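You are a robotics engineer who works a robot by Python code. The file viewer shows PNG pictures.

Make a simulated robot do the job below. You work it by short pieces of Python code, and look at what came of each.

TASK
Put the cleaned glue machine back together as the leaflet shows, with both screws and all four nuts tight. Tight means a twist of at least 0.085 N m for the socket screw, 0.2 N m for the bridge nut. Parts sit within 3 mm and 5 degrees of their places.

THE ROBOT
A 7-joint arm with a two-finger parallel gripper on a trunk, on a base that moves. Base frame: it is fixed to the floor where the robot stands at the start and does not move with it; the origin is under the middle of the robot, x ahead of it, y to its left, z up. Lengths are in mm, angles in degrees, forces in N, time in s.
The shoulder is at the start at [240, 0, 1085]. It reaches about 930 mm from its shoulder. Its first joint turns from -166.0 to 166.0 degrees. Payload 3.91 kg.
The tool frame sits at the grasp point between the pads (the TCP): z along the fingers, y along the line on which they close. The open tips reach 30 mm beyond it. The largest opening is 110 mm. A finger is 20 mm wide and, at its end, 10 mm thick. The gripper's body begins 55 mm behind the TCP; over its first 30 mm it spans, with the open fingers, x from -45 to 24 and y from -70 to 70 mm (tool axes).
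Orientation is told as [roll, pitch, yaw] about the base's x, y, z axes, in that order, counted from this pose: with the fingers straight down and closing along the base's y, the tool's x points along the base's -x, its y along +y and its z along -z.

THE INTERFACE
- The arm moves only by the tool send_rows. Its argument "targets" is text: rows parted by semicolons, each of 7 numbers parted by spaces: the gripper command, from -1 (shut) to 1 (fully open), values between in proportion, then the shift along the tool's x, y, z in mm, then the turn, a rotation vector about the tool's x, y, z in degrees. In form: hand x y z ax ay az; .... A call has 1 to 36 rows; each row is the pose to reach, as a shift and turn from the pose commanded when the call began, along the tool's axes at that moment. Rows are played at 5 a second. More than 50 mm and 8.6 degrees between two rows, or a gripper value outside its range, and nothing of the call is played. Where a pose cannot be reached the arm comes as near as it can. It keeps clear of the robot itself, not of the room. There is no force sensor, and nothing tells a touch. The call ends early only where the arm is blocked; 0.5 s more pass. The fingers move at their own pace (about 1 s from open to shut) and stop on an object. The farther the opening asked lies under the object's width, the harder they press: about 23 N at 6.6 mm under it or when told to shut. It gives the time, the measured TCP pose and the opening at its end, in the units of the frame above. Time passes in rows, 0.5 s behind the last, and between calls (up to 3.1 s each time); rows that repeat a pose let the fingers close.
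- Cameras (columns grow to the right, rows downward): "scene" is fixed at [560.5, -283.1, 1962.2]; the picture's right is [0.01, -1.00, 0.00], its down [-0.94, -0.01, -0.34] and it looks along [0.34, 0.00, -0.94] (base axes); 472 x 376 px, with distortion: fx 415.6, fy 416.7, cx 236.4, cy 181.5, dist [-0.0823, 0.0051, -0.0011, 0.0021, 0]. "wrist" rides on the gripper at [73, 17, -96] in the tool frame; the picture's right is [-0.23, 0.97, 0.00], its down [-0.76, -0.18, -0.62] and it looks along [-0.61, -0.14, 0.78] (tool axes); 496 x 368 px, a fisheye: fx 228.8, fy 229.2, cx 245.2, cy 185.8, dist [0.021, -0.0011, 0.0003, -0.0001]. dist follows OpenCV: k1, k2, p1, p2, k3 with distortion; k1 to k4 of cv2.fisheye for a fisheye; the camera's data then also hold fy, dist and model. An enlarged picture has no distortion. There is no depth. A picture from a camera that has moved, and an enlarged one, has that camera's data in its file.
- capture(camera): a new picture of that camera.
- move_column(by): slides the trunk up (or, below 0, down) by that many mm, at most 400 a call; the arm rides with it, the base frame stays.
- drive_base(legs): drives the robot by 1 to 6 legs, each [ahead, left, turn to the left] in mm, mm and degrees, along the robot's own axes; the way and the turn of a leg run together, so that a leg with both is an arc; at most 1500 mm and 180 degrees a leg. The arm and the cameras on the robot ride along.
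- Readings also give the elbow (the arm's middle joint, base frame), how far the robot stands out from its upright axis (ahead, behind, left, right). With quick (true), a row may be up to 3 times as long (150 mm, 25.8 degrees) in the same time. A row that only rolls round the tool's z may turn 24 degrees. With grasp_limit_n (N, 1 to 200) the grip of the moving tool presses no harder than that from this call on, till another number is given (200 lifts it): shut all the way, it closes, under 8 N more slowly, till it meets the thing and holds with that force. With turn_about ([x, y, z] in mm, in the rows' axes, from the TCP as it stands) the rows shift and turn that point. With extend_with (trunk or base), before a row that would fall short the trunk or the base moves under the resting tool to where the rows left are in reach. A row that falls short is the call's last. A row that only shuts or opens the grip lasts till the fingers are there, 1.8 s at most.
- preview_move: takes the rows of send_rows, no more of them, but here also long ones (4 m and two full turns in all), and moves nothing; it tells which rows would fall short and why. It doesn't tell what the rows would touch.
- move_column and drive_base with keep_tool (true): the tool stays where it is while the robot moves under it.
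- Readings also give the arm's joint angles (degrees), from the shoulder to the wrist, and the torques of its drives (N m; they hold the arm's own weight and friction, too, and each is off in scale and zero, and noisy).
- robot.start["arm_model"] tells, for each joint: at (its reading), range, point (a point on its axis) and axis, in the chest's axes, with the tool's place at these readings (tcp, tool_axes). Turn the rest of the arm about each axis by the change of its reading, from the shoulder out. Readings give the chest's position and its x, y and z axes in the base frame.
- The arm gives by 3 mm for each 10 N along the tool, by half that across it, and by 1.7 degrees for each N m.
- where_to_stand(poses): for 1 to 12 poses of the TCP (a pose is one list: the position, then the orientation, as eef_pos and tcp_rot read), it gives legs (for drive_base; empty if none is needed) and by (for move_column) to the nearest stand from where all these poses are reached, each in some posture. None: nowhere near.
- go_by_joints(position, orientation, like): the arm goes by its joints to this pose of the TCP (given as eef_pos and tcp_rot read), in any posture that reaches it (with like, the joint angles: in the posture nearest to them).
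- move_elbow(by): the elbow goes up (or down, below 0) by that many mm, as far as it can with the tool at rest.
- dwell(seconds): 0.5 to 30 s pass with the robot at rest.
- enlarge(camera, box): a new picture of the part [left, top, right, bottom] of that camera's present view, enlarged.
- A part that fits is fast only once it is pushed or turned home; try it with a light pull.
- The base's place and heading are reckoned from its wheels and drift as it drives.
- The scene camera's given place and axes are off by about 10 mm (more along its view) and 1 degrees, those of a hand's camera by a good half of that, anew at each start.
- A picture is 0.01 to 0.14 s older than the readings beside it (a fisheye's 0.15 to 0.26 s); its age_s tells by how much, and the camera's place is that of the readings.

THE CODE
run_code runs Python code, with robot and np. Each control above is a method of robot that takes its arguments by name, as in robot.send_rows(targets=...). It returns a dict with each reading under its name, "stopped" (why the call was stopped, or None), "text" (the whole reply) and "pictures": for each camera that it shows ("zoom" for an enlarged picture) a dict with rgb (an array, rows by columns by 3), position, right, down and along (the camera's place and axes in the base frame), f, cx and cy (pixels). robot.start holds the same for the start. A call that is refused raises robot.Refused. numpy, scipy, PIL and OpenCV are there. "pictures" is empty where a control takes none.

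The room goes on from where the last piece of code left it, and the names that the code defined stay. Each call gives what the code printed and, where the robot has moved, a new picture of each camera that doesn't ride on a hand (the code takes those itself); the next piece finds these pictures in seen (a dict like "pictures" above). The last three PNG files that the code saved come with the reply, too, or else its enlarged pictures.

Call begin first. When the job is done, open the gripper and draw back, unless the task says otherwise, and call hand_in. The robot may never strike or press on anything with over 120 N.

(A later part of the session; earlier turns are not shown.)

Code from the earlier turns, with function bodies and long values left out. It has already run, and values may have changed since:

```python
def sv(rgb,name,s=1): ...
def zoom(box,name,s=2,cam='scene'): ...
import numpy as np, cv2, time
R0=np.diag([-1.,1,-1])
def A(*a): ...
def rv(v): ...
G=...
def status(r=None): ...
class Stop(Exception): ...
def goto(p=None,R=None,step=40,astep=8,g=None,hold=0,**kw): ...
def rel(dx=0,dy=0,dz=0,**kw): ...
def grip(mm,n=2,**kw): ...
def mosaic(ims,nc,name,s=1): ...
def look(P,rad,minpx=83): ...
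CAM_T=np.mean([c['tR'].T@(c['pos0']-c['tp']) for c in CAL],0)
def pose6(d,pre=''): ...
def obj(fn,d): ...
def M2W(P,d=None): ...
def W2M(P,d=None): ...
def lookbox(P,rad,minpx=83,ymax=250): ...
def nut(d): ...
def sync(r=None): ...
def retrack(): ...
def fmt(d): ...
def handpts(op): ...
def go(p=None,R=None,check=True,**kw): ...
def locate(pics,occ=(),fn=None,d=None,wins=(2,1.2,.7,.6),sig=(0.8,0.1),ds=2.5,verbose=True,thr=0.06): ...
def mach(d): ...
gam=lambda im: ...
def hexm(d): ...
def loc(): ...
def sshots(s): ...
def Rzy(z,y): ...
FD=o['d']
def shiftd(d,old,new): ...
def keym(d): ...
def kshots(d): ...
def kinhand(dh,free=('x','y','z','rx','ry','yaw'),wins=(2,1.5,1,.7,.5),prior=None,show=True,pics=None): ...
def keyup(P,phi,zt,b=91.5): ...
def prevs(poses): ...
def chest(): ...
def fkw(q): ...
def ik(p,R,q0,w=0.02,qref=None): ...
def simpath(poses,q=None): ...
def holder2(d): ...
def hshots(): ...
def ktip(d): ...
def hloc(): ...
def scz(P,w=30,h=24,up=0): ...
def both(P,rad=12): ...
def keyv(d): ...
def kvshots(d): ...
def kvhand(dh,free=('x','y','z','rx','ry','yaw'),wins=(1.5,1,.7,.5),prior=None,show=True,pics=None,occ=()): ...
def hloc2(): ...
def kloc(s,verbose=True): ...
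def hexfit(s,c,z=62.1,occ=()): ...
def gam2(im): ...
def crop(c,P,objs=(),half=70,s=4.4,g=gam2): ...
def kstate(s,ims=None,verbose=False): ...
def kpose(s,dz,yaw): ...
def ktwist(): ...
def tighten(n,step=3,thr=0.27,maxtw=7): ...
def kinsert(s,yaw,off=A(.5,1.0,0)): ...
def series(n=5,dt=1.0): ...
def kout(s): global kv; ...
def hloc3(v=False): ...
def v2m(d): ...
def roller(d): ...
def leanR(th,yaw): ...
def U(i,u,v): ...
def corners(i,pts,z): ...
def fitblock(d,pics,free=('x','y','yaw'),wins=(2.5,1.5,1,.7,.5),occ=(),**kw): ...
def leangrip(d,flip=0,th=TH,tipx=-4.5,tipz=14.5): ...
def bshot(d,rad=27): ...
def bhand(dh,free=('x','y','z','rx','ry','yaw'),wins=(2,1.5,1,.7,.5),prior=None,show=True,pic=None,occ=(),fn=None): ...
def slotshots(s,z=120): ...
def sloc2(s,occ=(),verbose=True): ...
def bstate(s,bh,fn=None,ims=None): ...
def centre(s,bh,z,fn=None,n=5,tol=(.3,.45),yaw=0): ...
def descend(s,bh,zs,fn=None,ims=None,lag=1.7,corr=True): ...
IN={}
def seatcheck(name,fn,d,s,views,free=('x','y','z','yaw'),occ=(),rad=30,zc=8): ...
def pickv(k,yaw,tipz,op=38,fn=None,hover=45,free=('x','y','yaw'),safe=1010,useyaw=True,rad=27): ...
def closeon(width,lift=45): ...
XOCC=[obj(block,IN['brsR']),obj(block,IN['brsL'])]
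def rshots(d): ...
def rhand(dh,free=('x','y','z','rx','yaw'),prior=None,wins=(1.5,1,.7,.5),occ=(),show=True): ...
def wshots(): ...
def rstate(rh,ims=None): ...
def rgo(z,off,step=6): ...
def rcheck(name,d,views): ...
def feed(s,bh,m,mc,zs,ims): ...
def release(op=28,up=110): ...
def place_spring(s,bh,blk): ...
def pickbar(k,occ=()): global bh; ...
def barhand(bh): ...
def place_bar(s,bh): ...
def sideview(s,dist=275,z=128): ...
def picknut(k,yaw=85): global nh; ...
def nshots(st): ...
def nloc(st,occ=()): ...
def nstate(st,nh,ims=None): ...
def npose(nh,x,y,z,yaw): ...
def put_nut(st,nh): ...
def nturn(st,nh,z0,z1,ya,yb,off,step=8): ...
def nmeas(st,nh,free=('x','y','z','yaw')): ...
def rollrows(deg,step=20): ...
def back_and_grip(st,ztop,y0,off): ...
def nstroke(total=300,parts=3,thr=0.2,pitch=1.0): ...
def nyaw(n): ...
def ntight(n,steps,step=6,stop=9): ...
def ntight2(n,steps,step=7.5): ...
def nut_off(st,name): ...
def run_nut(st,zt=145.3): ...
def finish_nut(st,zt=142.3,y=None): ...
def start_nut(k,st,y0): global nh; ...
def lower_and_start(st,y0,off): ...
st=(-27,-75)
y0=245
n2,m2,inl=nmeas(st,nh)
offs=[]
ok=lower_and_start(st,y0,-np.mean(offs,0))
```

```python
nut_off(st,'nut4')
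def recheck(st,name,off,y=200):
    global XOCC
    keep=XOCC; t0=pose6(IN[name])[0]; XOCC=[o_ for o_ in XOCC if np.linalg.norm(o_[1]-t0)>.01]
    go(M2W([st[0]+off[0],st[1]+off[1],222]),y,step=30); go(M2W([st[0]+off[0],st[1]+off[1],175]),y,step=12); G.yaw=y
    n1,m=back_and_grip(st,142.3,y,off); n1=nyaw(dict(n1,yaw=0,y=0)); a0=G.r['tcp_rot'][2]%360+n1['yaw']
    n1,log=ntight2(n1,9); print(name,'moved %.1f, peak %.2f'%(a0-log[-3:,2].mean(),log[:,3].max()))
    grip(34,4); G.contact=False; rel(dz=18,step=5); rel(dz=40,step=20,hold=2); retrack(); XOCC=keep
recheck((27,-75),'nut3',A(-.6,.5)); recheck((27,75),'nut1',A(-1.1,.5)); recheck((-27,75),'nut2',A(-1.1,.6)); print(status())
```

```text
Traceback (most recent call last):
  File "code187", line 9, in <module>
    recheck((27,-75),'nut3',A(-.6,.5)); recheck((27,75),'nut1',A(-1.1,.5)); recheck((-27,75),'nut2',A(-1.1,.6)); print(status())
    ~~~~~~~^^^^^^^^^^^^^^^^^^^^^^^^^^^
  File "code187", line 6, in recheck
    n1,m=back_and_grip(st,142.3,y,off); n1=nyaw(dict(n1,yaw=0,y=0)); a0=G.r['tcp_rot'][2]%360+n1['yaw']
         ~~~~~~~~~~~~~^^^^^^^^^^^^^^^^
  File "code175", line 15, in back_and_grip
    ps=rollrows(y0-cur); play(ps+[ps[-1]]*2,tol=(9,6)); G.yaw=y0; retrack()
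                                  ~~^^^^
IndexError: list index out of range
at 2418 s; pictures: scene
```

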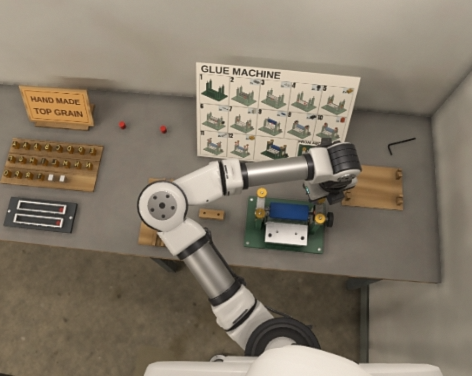

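```python
XOCC.append(obj(nut,IN['nut3']))
def rollrows(deg,step=20):
    n=max(1,int(np.ceil(abs(deg)/step))); return [(G.p,G.R@rv([0,0,-deg*i/n])) for i in range(1,n+1)]
def recheck(st,name,off,y=200):
    global XOCC
    keep=XOCC; t0=pose6(IN[name])[0]; XOCC=[o_ for o_ in XOCC if np.linalg.norm(o_[1]-t0)>.01]
    go(M2W([st[0]+off[0],st[1]+off[1],222]),y,step=30); go(M2W([st[0]+off[0],st[1]+off[1],180]),y,step=12); go(M2W([st[0]+off[0],st[1]+off[1],165]),y,step=4); G.yaw=y
    n1,m=back_and_grip(st,142.3,y,off); n1=nyaw(dict(n1,yaw=0,y=0)); a0=G.r['tcp_rot'][2]%360+n1['yaw']
    n1,log=ntight2(n1,9); print(name,'moved %.1f, peak %.2f'%(a0-log[-3:,2].mean(),log[:,3].max()))
    grip(34,4); G.contact=False; rel(dz=18,step=5); rel(dz=40,step=20,hold=2); retrack(); XOCC=keep
recheck((27,-75),'nut3',A(-.6,.5)); recheck((27,75),'nut1',A(-1.1,.5)); recheck((-27,75),'nut2',A(-1.1,.6)); print(status())
```

```text
regrip: in hand -0.77 0.03 -21.88 yaw 8.9 inl 0.95 | top z 142.19 | open 23.5 q7 -108
nut [204.7 204.2 204.6 204.2 204.5 203.3 201.4 200.6 200.2]
tq  [0.4  0.27 0.19 0.11 0.25 0.49 0.47 0.36 0.18]
dev [ 0.6  0.5 -0.   0.3  0.2  0.5  0.6  0.4  0.1]
inh [ 3. 10. 18. 25.  3.  9. 14. 21. 29.]
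nut3 moved 7.7, peak 0.49
  regrip: in hand -1.46 0.50 -22.28 yaw 1.7 inl 0.93 | top z 141.33 | open 23.3 q7 -78
nut [198.5 196.6 196.2 196.1 199.1 197.8 196.1 195.3 194.9]
tq  [0.37 0.41 0.4  0.3  0.17 0.07 0.32 0.47 0.37]
dev [0.7 0.6 0.6 0.4 0.  0.  0.3 0.7 0.4]
inh [ 5. 11. 18. 26.  7. 13. 18. 25.  2.]
nut1 moved 6.0, peak 0.47
  regrip: in hand -0.64 0.54 -21.83 yaw 7.2 inl 0.95 | top z 141.90 | open 23.7 q7 -89
nut [203.1 205.8 202.7 202.  202.3 202.  200.7 200.1 203.5]
tq  [0.42 0.22 0.09 0.06 0.28 0.55 0.41 0.37 0.15]
dev [ 0.5  0.2  0.2  0.   0.3  0.7  0.3  0.2 -0.1]
inh [ 3. 13. 18. 25.  2.  9. 16. 23.  4.]
nut2 moved 5.9, peak 0.55
t=2473 p=[ 824.7 -314.7 1031.5] rpy=[ -0.1   0.2 139.6] dev=[-0.14 -0.47  0.42]/0.24 open=33.5 q=[-74 101  70 133  68  97 -22] tq=[ 0.41 18.09 -6.   -2.19 -0.06  0.06  0.09]
at 2473 s; pictures: scene, 3992_zoom.png, 3994_zoom.png, 3996_zoom.png
```

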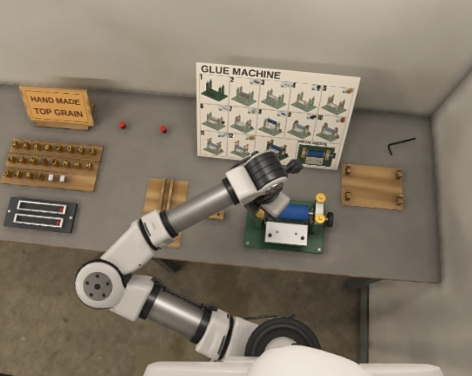

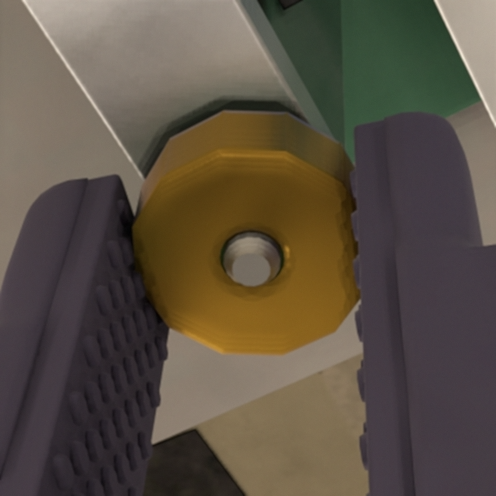

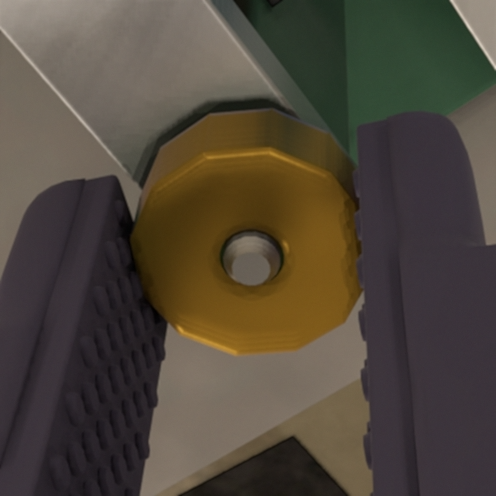

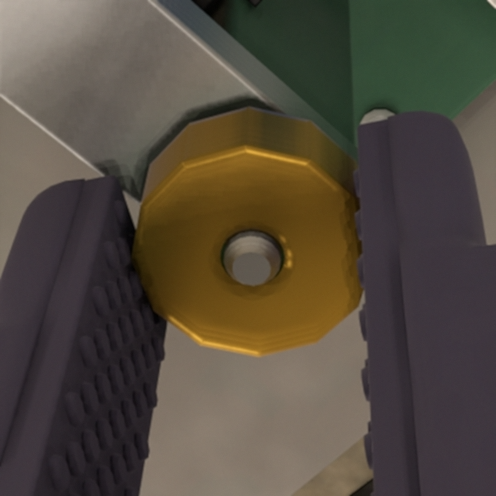

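```python
def sideview(s,dist=275,z=152,th=42):
    Rl=rv([0,0,FD['yaw']+(90 if s<0 else 270)])@rv([0,-th,0])@R0
    cp=M2W([0,s*dist,z]); p=cp-Rl@CAM_T; Pm=W2M(handpts(110)@Rl.T+p); print('hand box in M',Pm.min(0),Pm.max(0))
    return p,Rl
ims=[]
def up(im): return np.ascontiguousarray(im[::-1,::-1])
go(G.p+A(0,0,15)); grip(110,3)
p,Rl=sideview(1); go(A(p[0],p[1],1045),200,step=30); go(A(p[0],p[1],1040),265); print(prevs([(A(p[0],p[1],1030),Rl),(p,Rl)]))
go(A(p[0],p[1],1030),Rl,astep=6); go(p,Rl,step=20); print(status(),G.r['elbow'])
ims+=[up(gam(look(M2W([0,75,122]),45)['rgb'])),up(gam(look(M2W([0,75,75]),85)['rgb']))]
go(A(G.p[0],G.p[1],1030),step=20); go(A(G.p[0],G.p[1],1045),265,astep=6); G.r=robot.dwell(seconds=1); print(status()); sync()
p,Rl=sideview(-1); go([850,-390,1045],175,step=30); go(A(p[0],p[1],1045),85,step=30); go(A(p[0],p[1],1030),Rl,astep=6); go(p,Rl,step=20); print(status(),G.r['elbow'])
ims+=[up(gam(look(M2W([0,-75,122]),45)['rgb'])),up(gam(look(M2W([0,-75,75]),85)['rgb']))]
go(A(G.p[0],G.p[1],1030),step=20); go(A(G.p[0],G.p[1],1045),85,astep=6); G.r=robot.dwell(seconds=1); print(status()); sync()
mosaic(ims,2,'k.png',1.9)
```

```text
hand box in M [-89.8  129.08 100.24] [ 56.2  356.19 343.41]
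every row is in reach
t=2484 p=[ 842.4 -235.8  938.5] rpy=[  0.3 -42.  -94.8] dev=[-0.63 -1.22 -0.5 ]/0.39 open=109.5 q=[ -94   80   84  119   57   85 -111] tq=[ 0.14 20.47 -7.4   0.48 -0.78 -0.21  0.04]  [513.7, 13.2, 1030.2]
t=2489 p=[ 843.9 -234.2 1046.6] rpy=[  0.1  -0.3 -94.9] dev=[0.81 0.41 1.56]/0.33 open=109.5 q=[ -86  108   73  126   65   92 -129] tq=[ 0.02 17.98 -6.3  -2.17  0.05 -0.02  0.05] 
hand box in M [ -56.2  -356.19  100.24] [  89.8  -129.08  343.41]
t=2499 p=[ 849.9 -549.4  939.2] rpy=[  0.2 -42.   84.9] dev=[0.26 0.01 0.17]/0.13 open=109.5 q=[ -5 111 108 108  72 109  -2] tq=[-0.04 23.69 -6.45 -1.49  0.01  0.5   0.08]  [844.3, -345.6, 1224.6]
t=2504 p=[ 848.7 -549.3 1043.9] rpy=[-0.1 -0.2 85. ] dev=[-0.71  0.03 -0.91]/0.20 open=109.5 q=[-32 107  76 118  69  94   6] tq=[-0.05 19.23 -7.29 -1.92 -0.04  0.    0.04]
at 2504 s; pictures: scene, k.png
```

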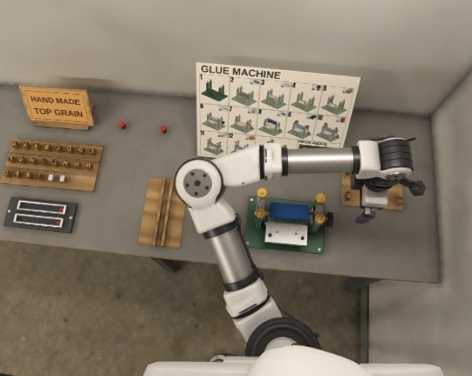

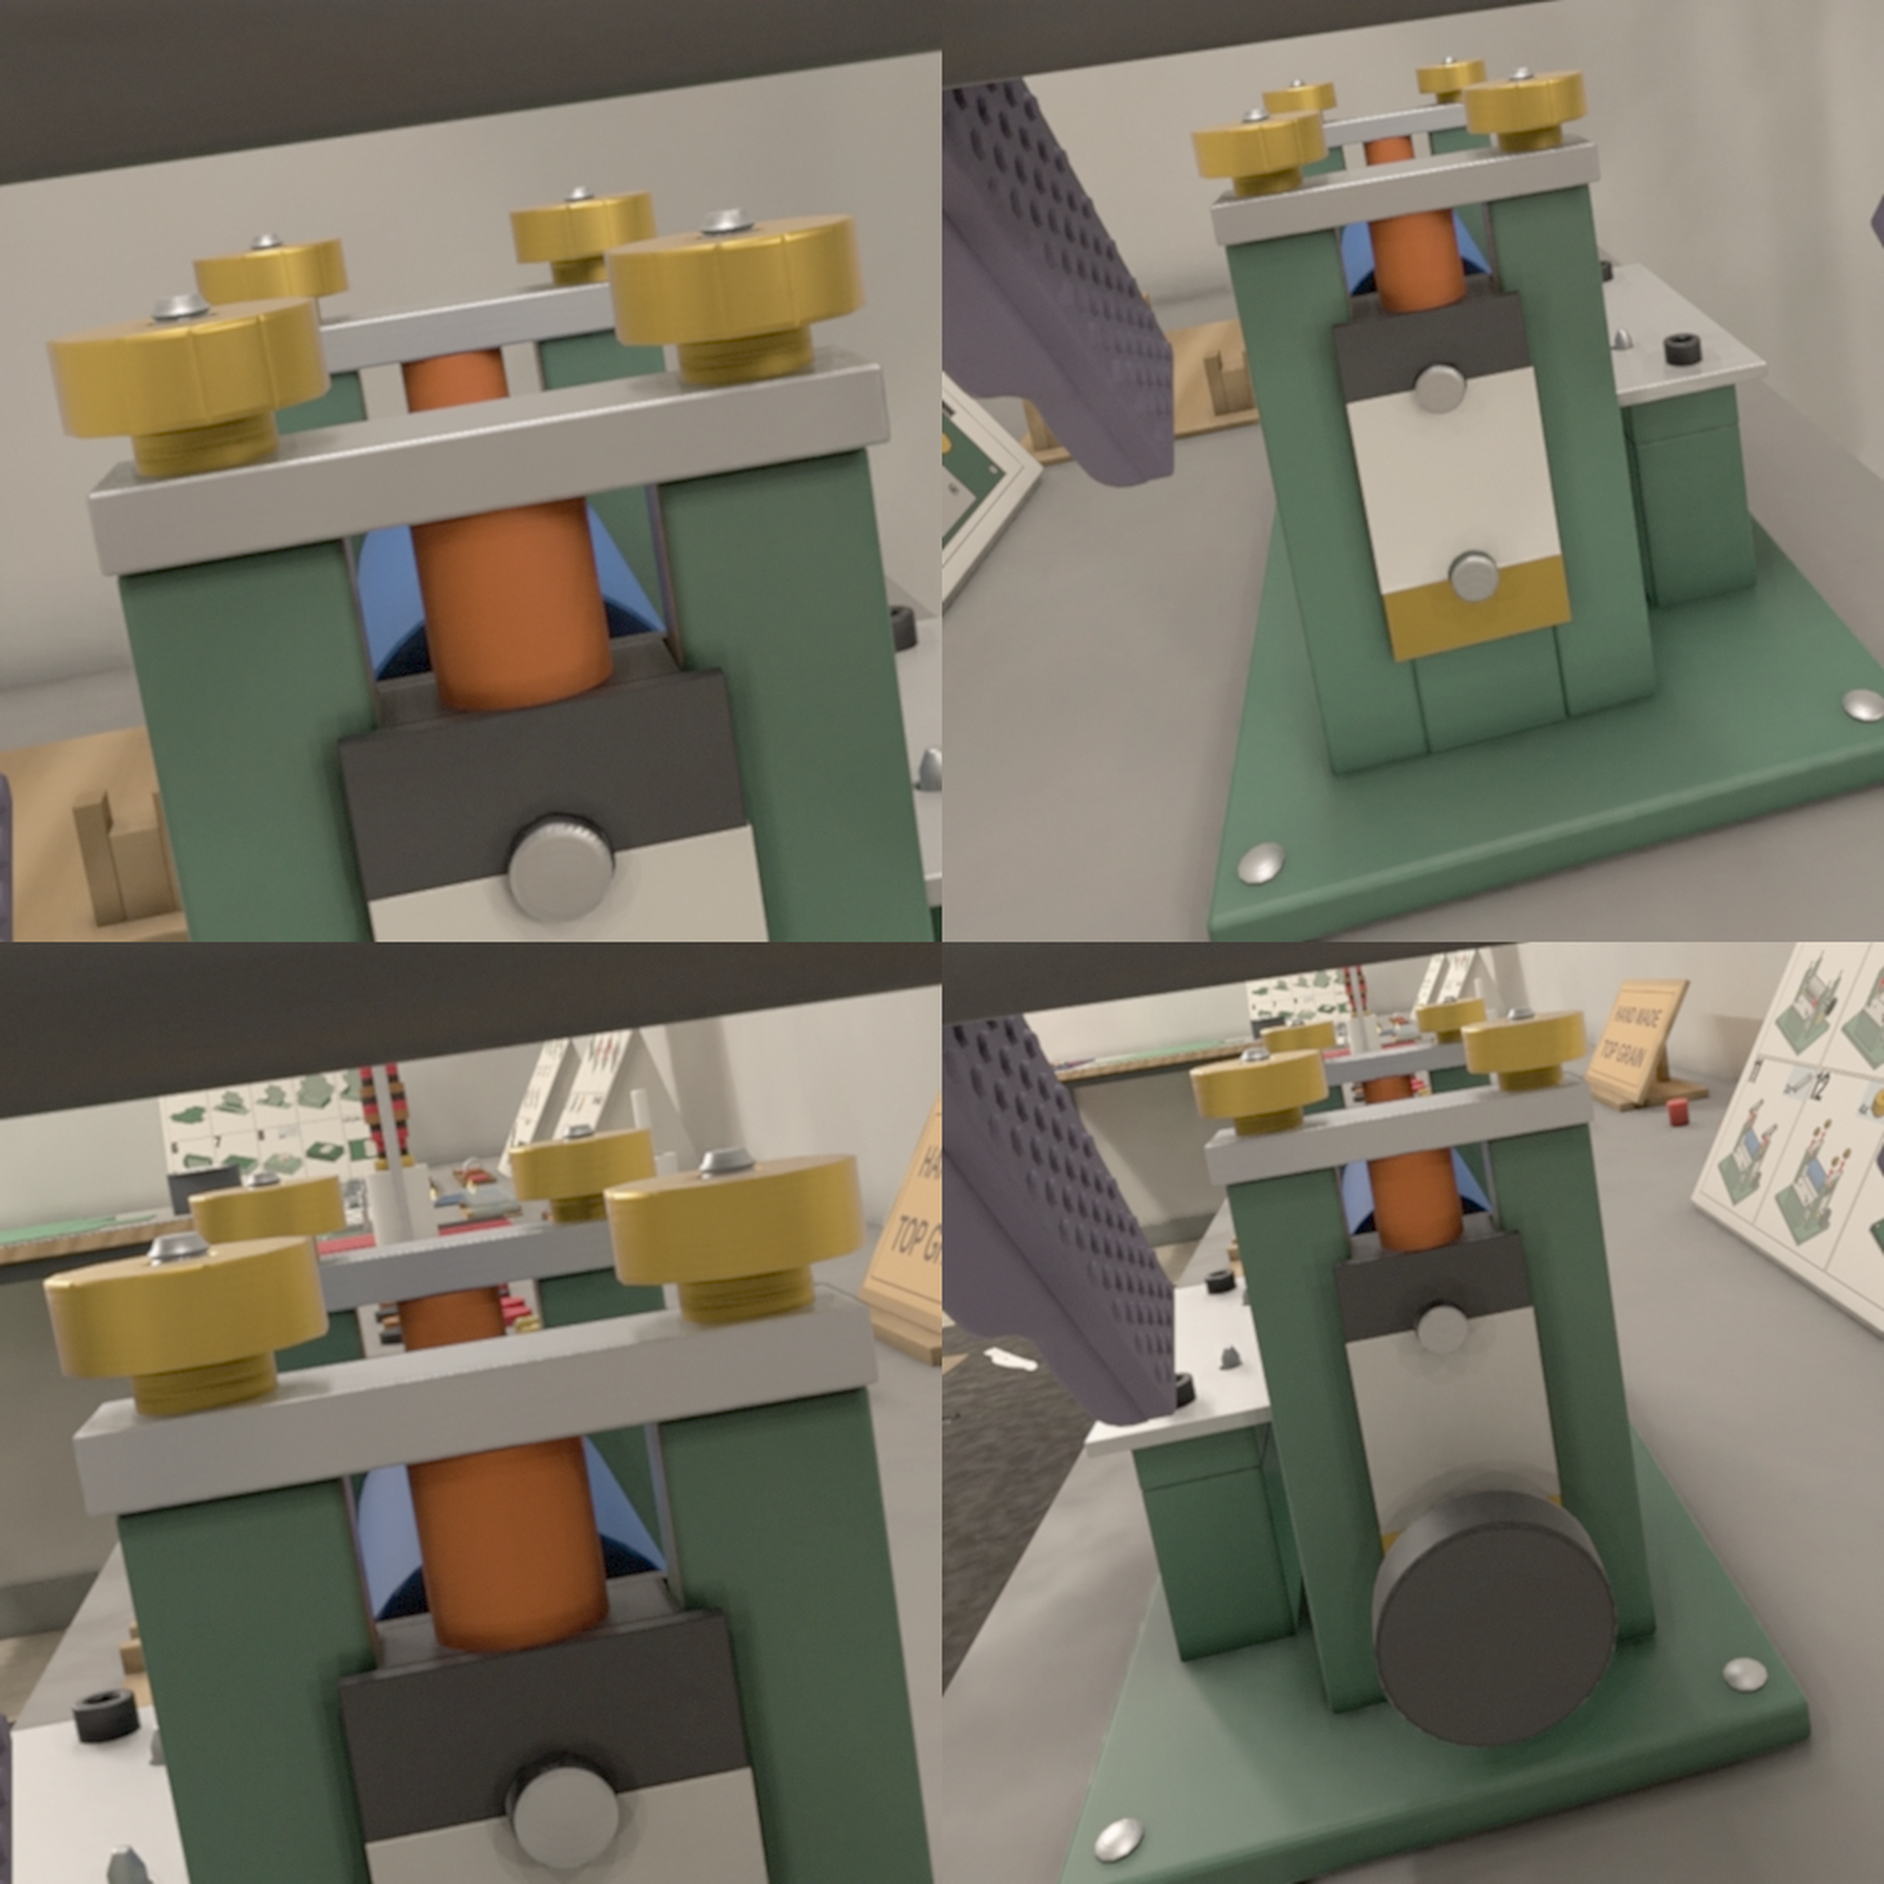

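```python
grip(90,2); ims=[]
for s in (-1,1):
    go(M2W([-40,s*25,235]),130,step=30); go(M2W([-100,s*35,200]),175,step=20)
    pics=[look(M2W([-64,s*43,66]),14),lookbox(M2W([[-82,-55,62],[-27,-55,62],[-82,55,62],[-27,55,62],[-80,s*100,0]]),10)]
    tp,tR,cams=locate(pics,fn=mach,occ=XOCC); hx=hexfit(s,cams[0]); ims.append(cv2.resize(crop(cams[0],M2W([-64,s*43,68]),[obj(hexm,hx)]),(620,620)))
    go(G.p+A(0,0,30))
allocc=list(XOCC)
for name in ('steel','blue'):
    t0=pose6(IN[name])[0]; XOCC=[o_ for o_ in allocc if np.linalg.norm(o_[1]-t0)>.01]
    im=rcheck(name,IN[name],[([0,-20,225],175),([10,0,225],-5+90)])
XOCC=allocc
go([880,-450,1040],175,step=30); print(status())
c=look(A(1030,-490,838),70); ims.append(cv2.resize(gam(c['rgb']),(620,620)))
mosaic(ims,3,'k.png')
```

```text
locate: true-cmd [0.88 0.95 1.05] [-0.22  0.03 -0.1 ] E [ 0.77  0.56  0.55 -0.02  0.   -0.08] med 0.12 inl 0.70 [85, 265]
hex 38.4 Rh 2.79 inl 0.76 at [-63.89 -43.05]
locate: true-cmd [ 1.07 -1.12  1.01] [-0.03  0.35  0.  ] E [ 0.08 -0.58  0.67  0.    0.1  -0.06] med 0.13 inl 0.73 [111, 256]
hex 30.1 Rh 2.87 inl 0.74 at [-63.99  43.07]
steel [-0.23 -0.2  43.42  0.71  0.   -0.12] inl 0.79 [28, 118, 0, 86]
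blue [ 0.18 -0.27 83.91 -0.29  0.   -0.1 ] inl 0.72 [81, 76, 82, 165]
t=2528 p=[ 879.8 -450.3 1039.2] rpy=[ -0.1  -0.1 175. ] dev=[-0.18 -0.27 -0.71]/0.13 open=89.5 q=[-49 111  78 121  66  89 -69] tq=[ 0.01 17.86 -6.89 -2.18  0.04  0.02  0.11]
at 2529 s; pictures: scene, k.png
```

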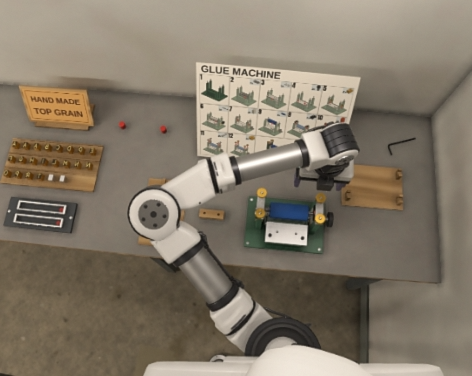

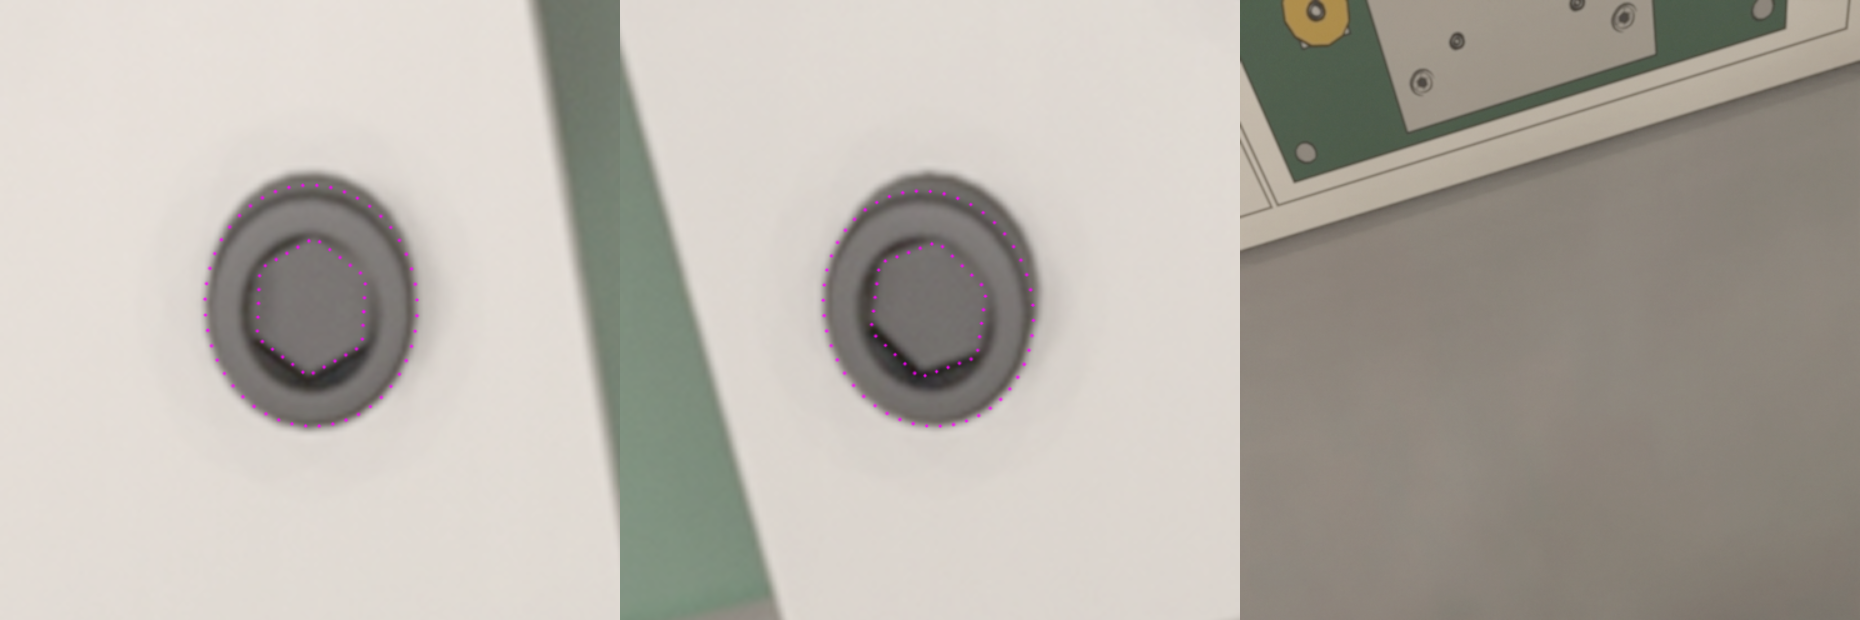

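```python
go([900,-470,1040],85,step=30); go([960,-480,1020],-5,step=30); grip(110,3)
c=look(A(1030,-485,840),72); c2=look(A(1040,-385,845),62)
go([900,-400,1060],20,step=30); go([800,-120,1100],60,step=35); print(status())
mosaic([up(gam(c['rgb'])),up(gam(c2['rgb']))],2,'k.png',1.9)
zoom([225,120,355,265],'z.png',2.5); c=robot.capture(camera='scene')['pictures']['scene']; sv(c['rgb'],'scene.png',3)
```

```text
t=2541 p=[ 798.1 -118.7 1101.2] rpy=[ 0.  0. 60.] dev=[-1.71  1.24  1.09]/0.02 open=109.2 q=[-101  106   66  120   63  102   95] tq=[ 0.01 18.41 -6.57 -2.11 -0.02  0.    0.07]
at 2541 s; pictures: scene, k.png, z.png, scene.png
```

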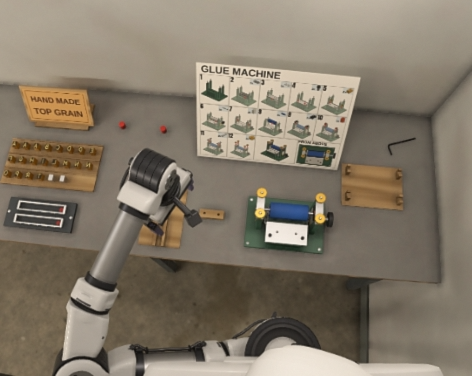

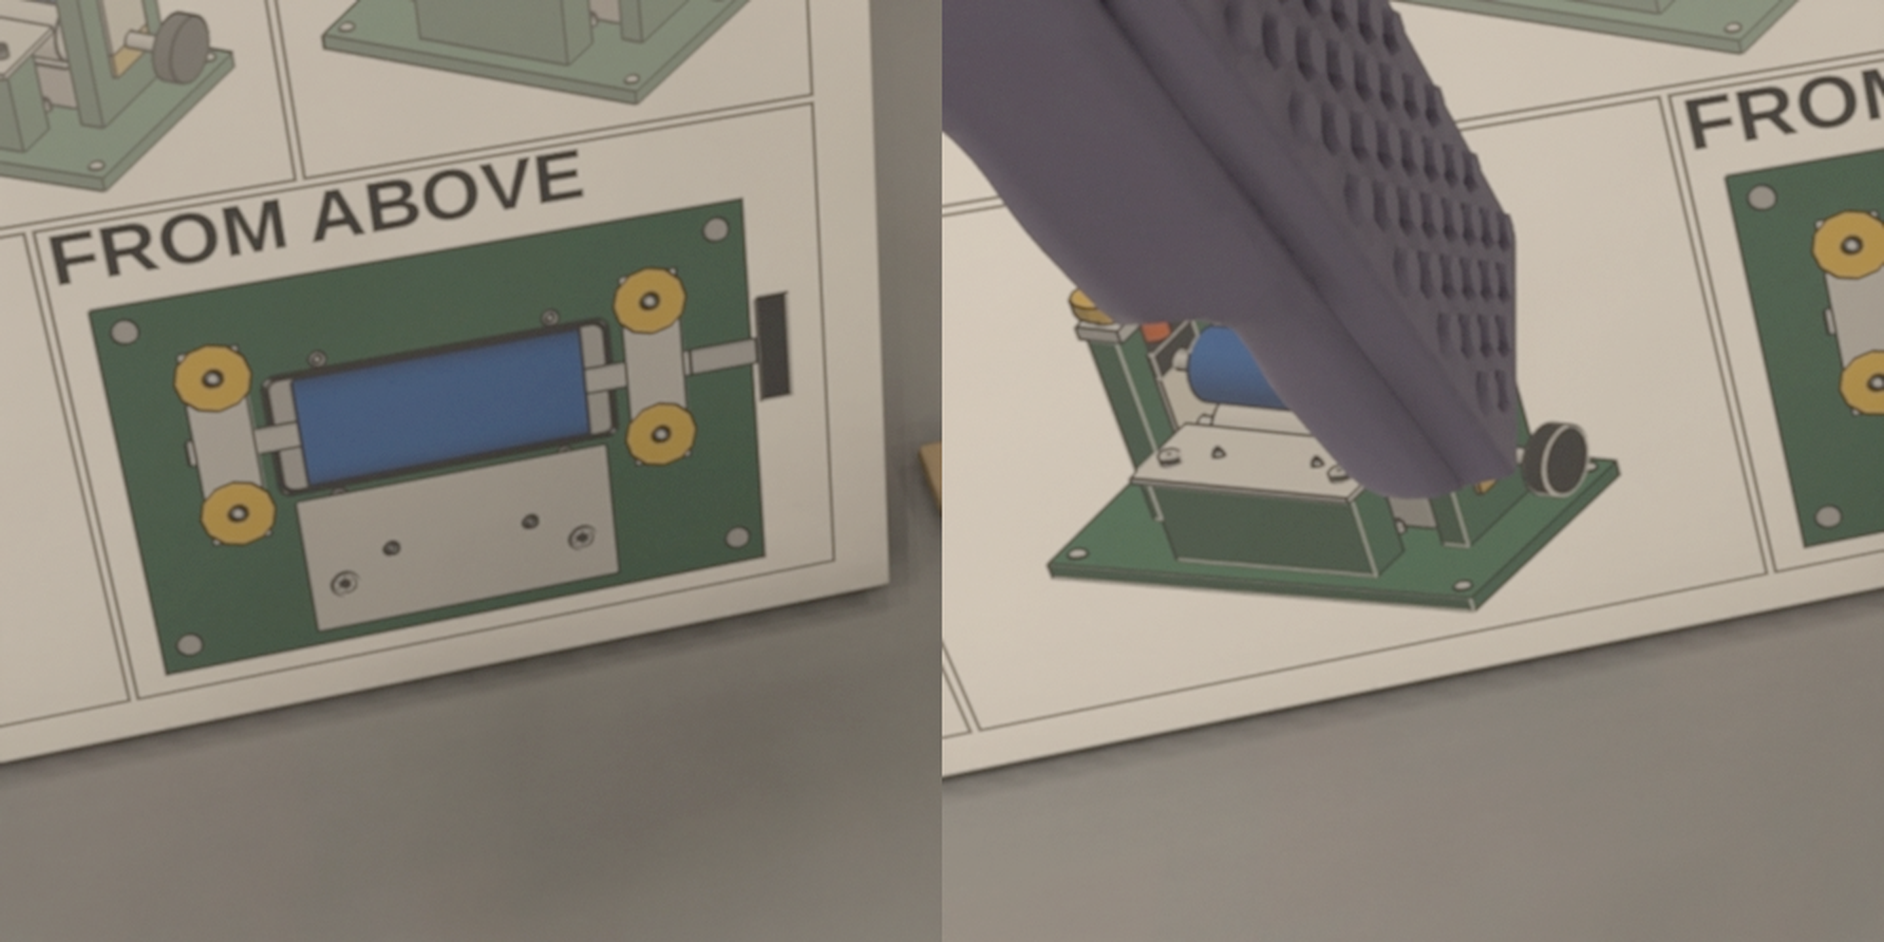

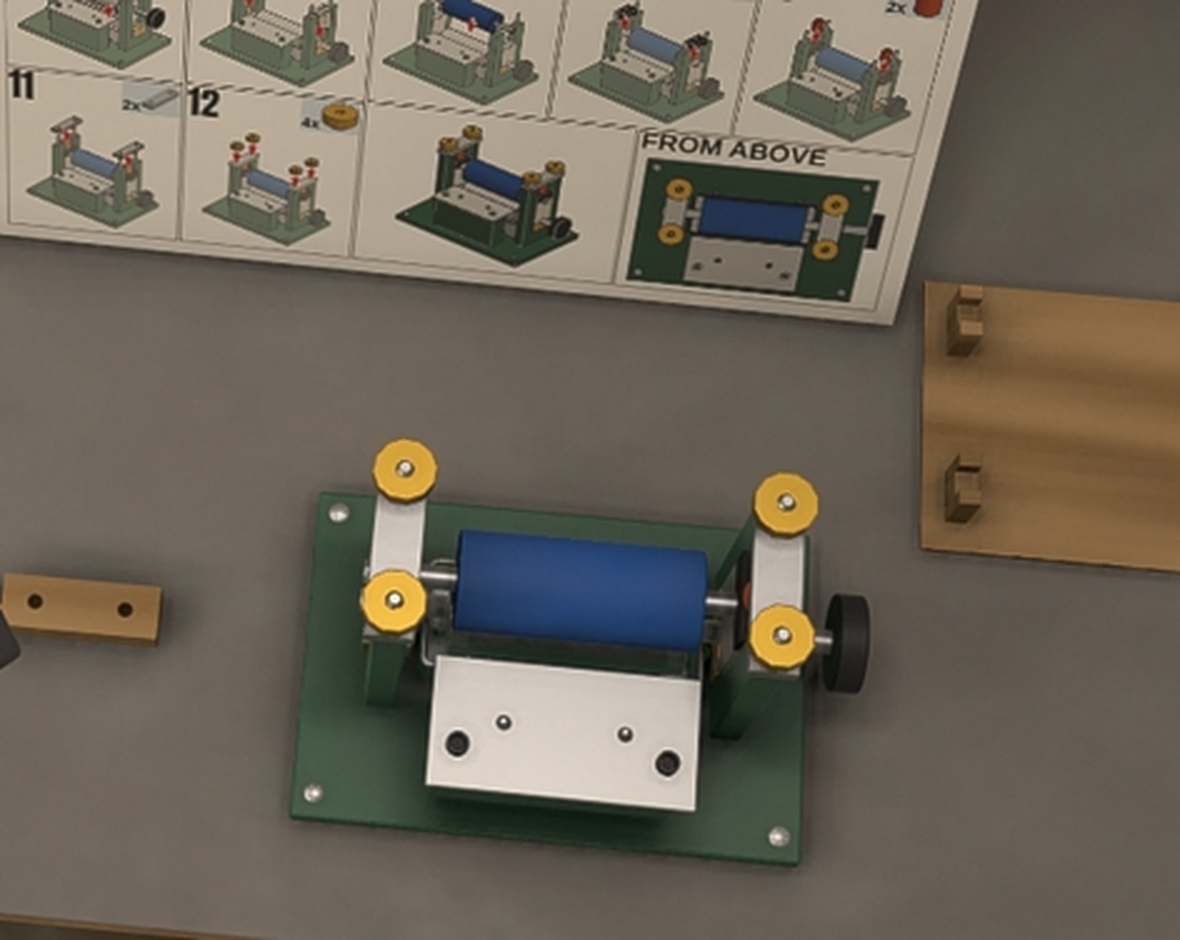

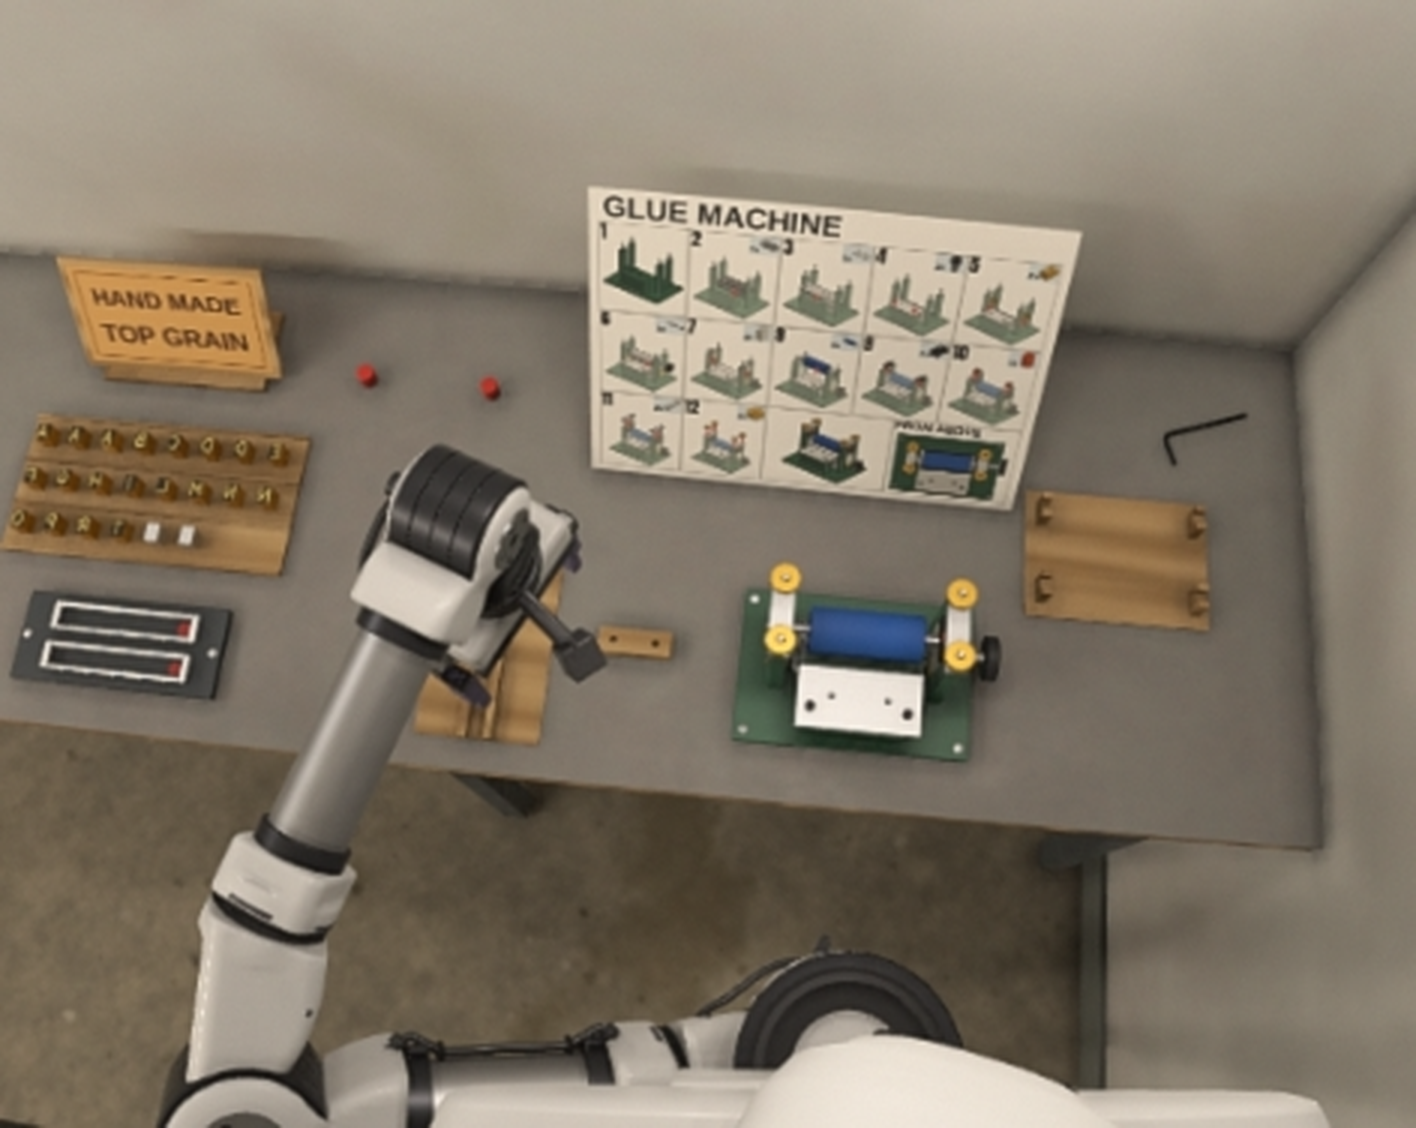

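Request:
hand_in()

```text
Handed in.
```

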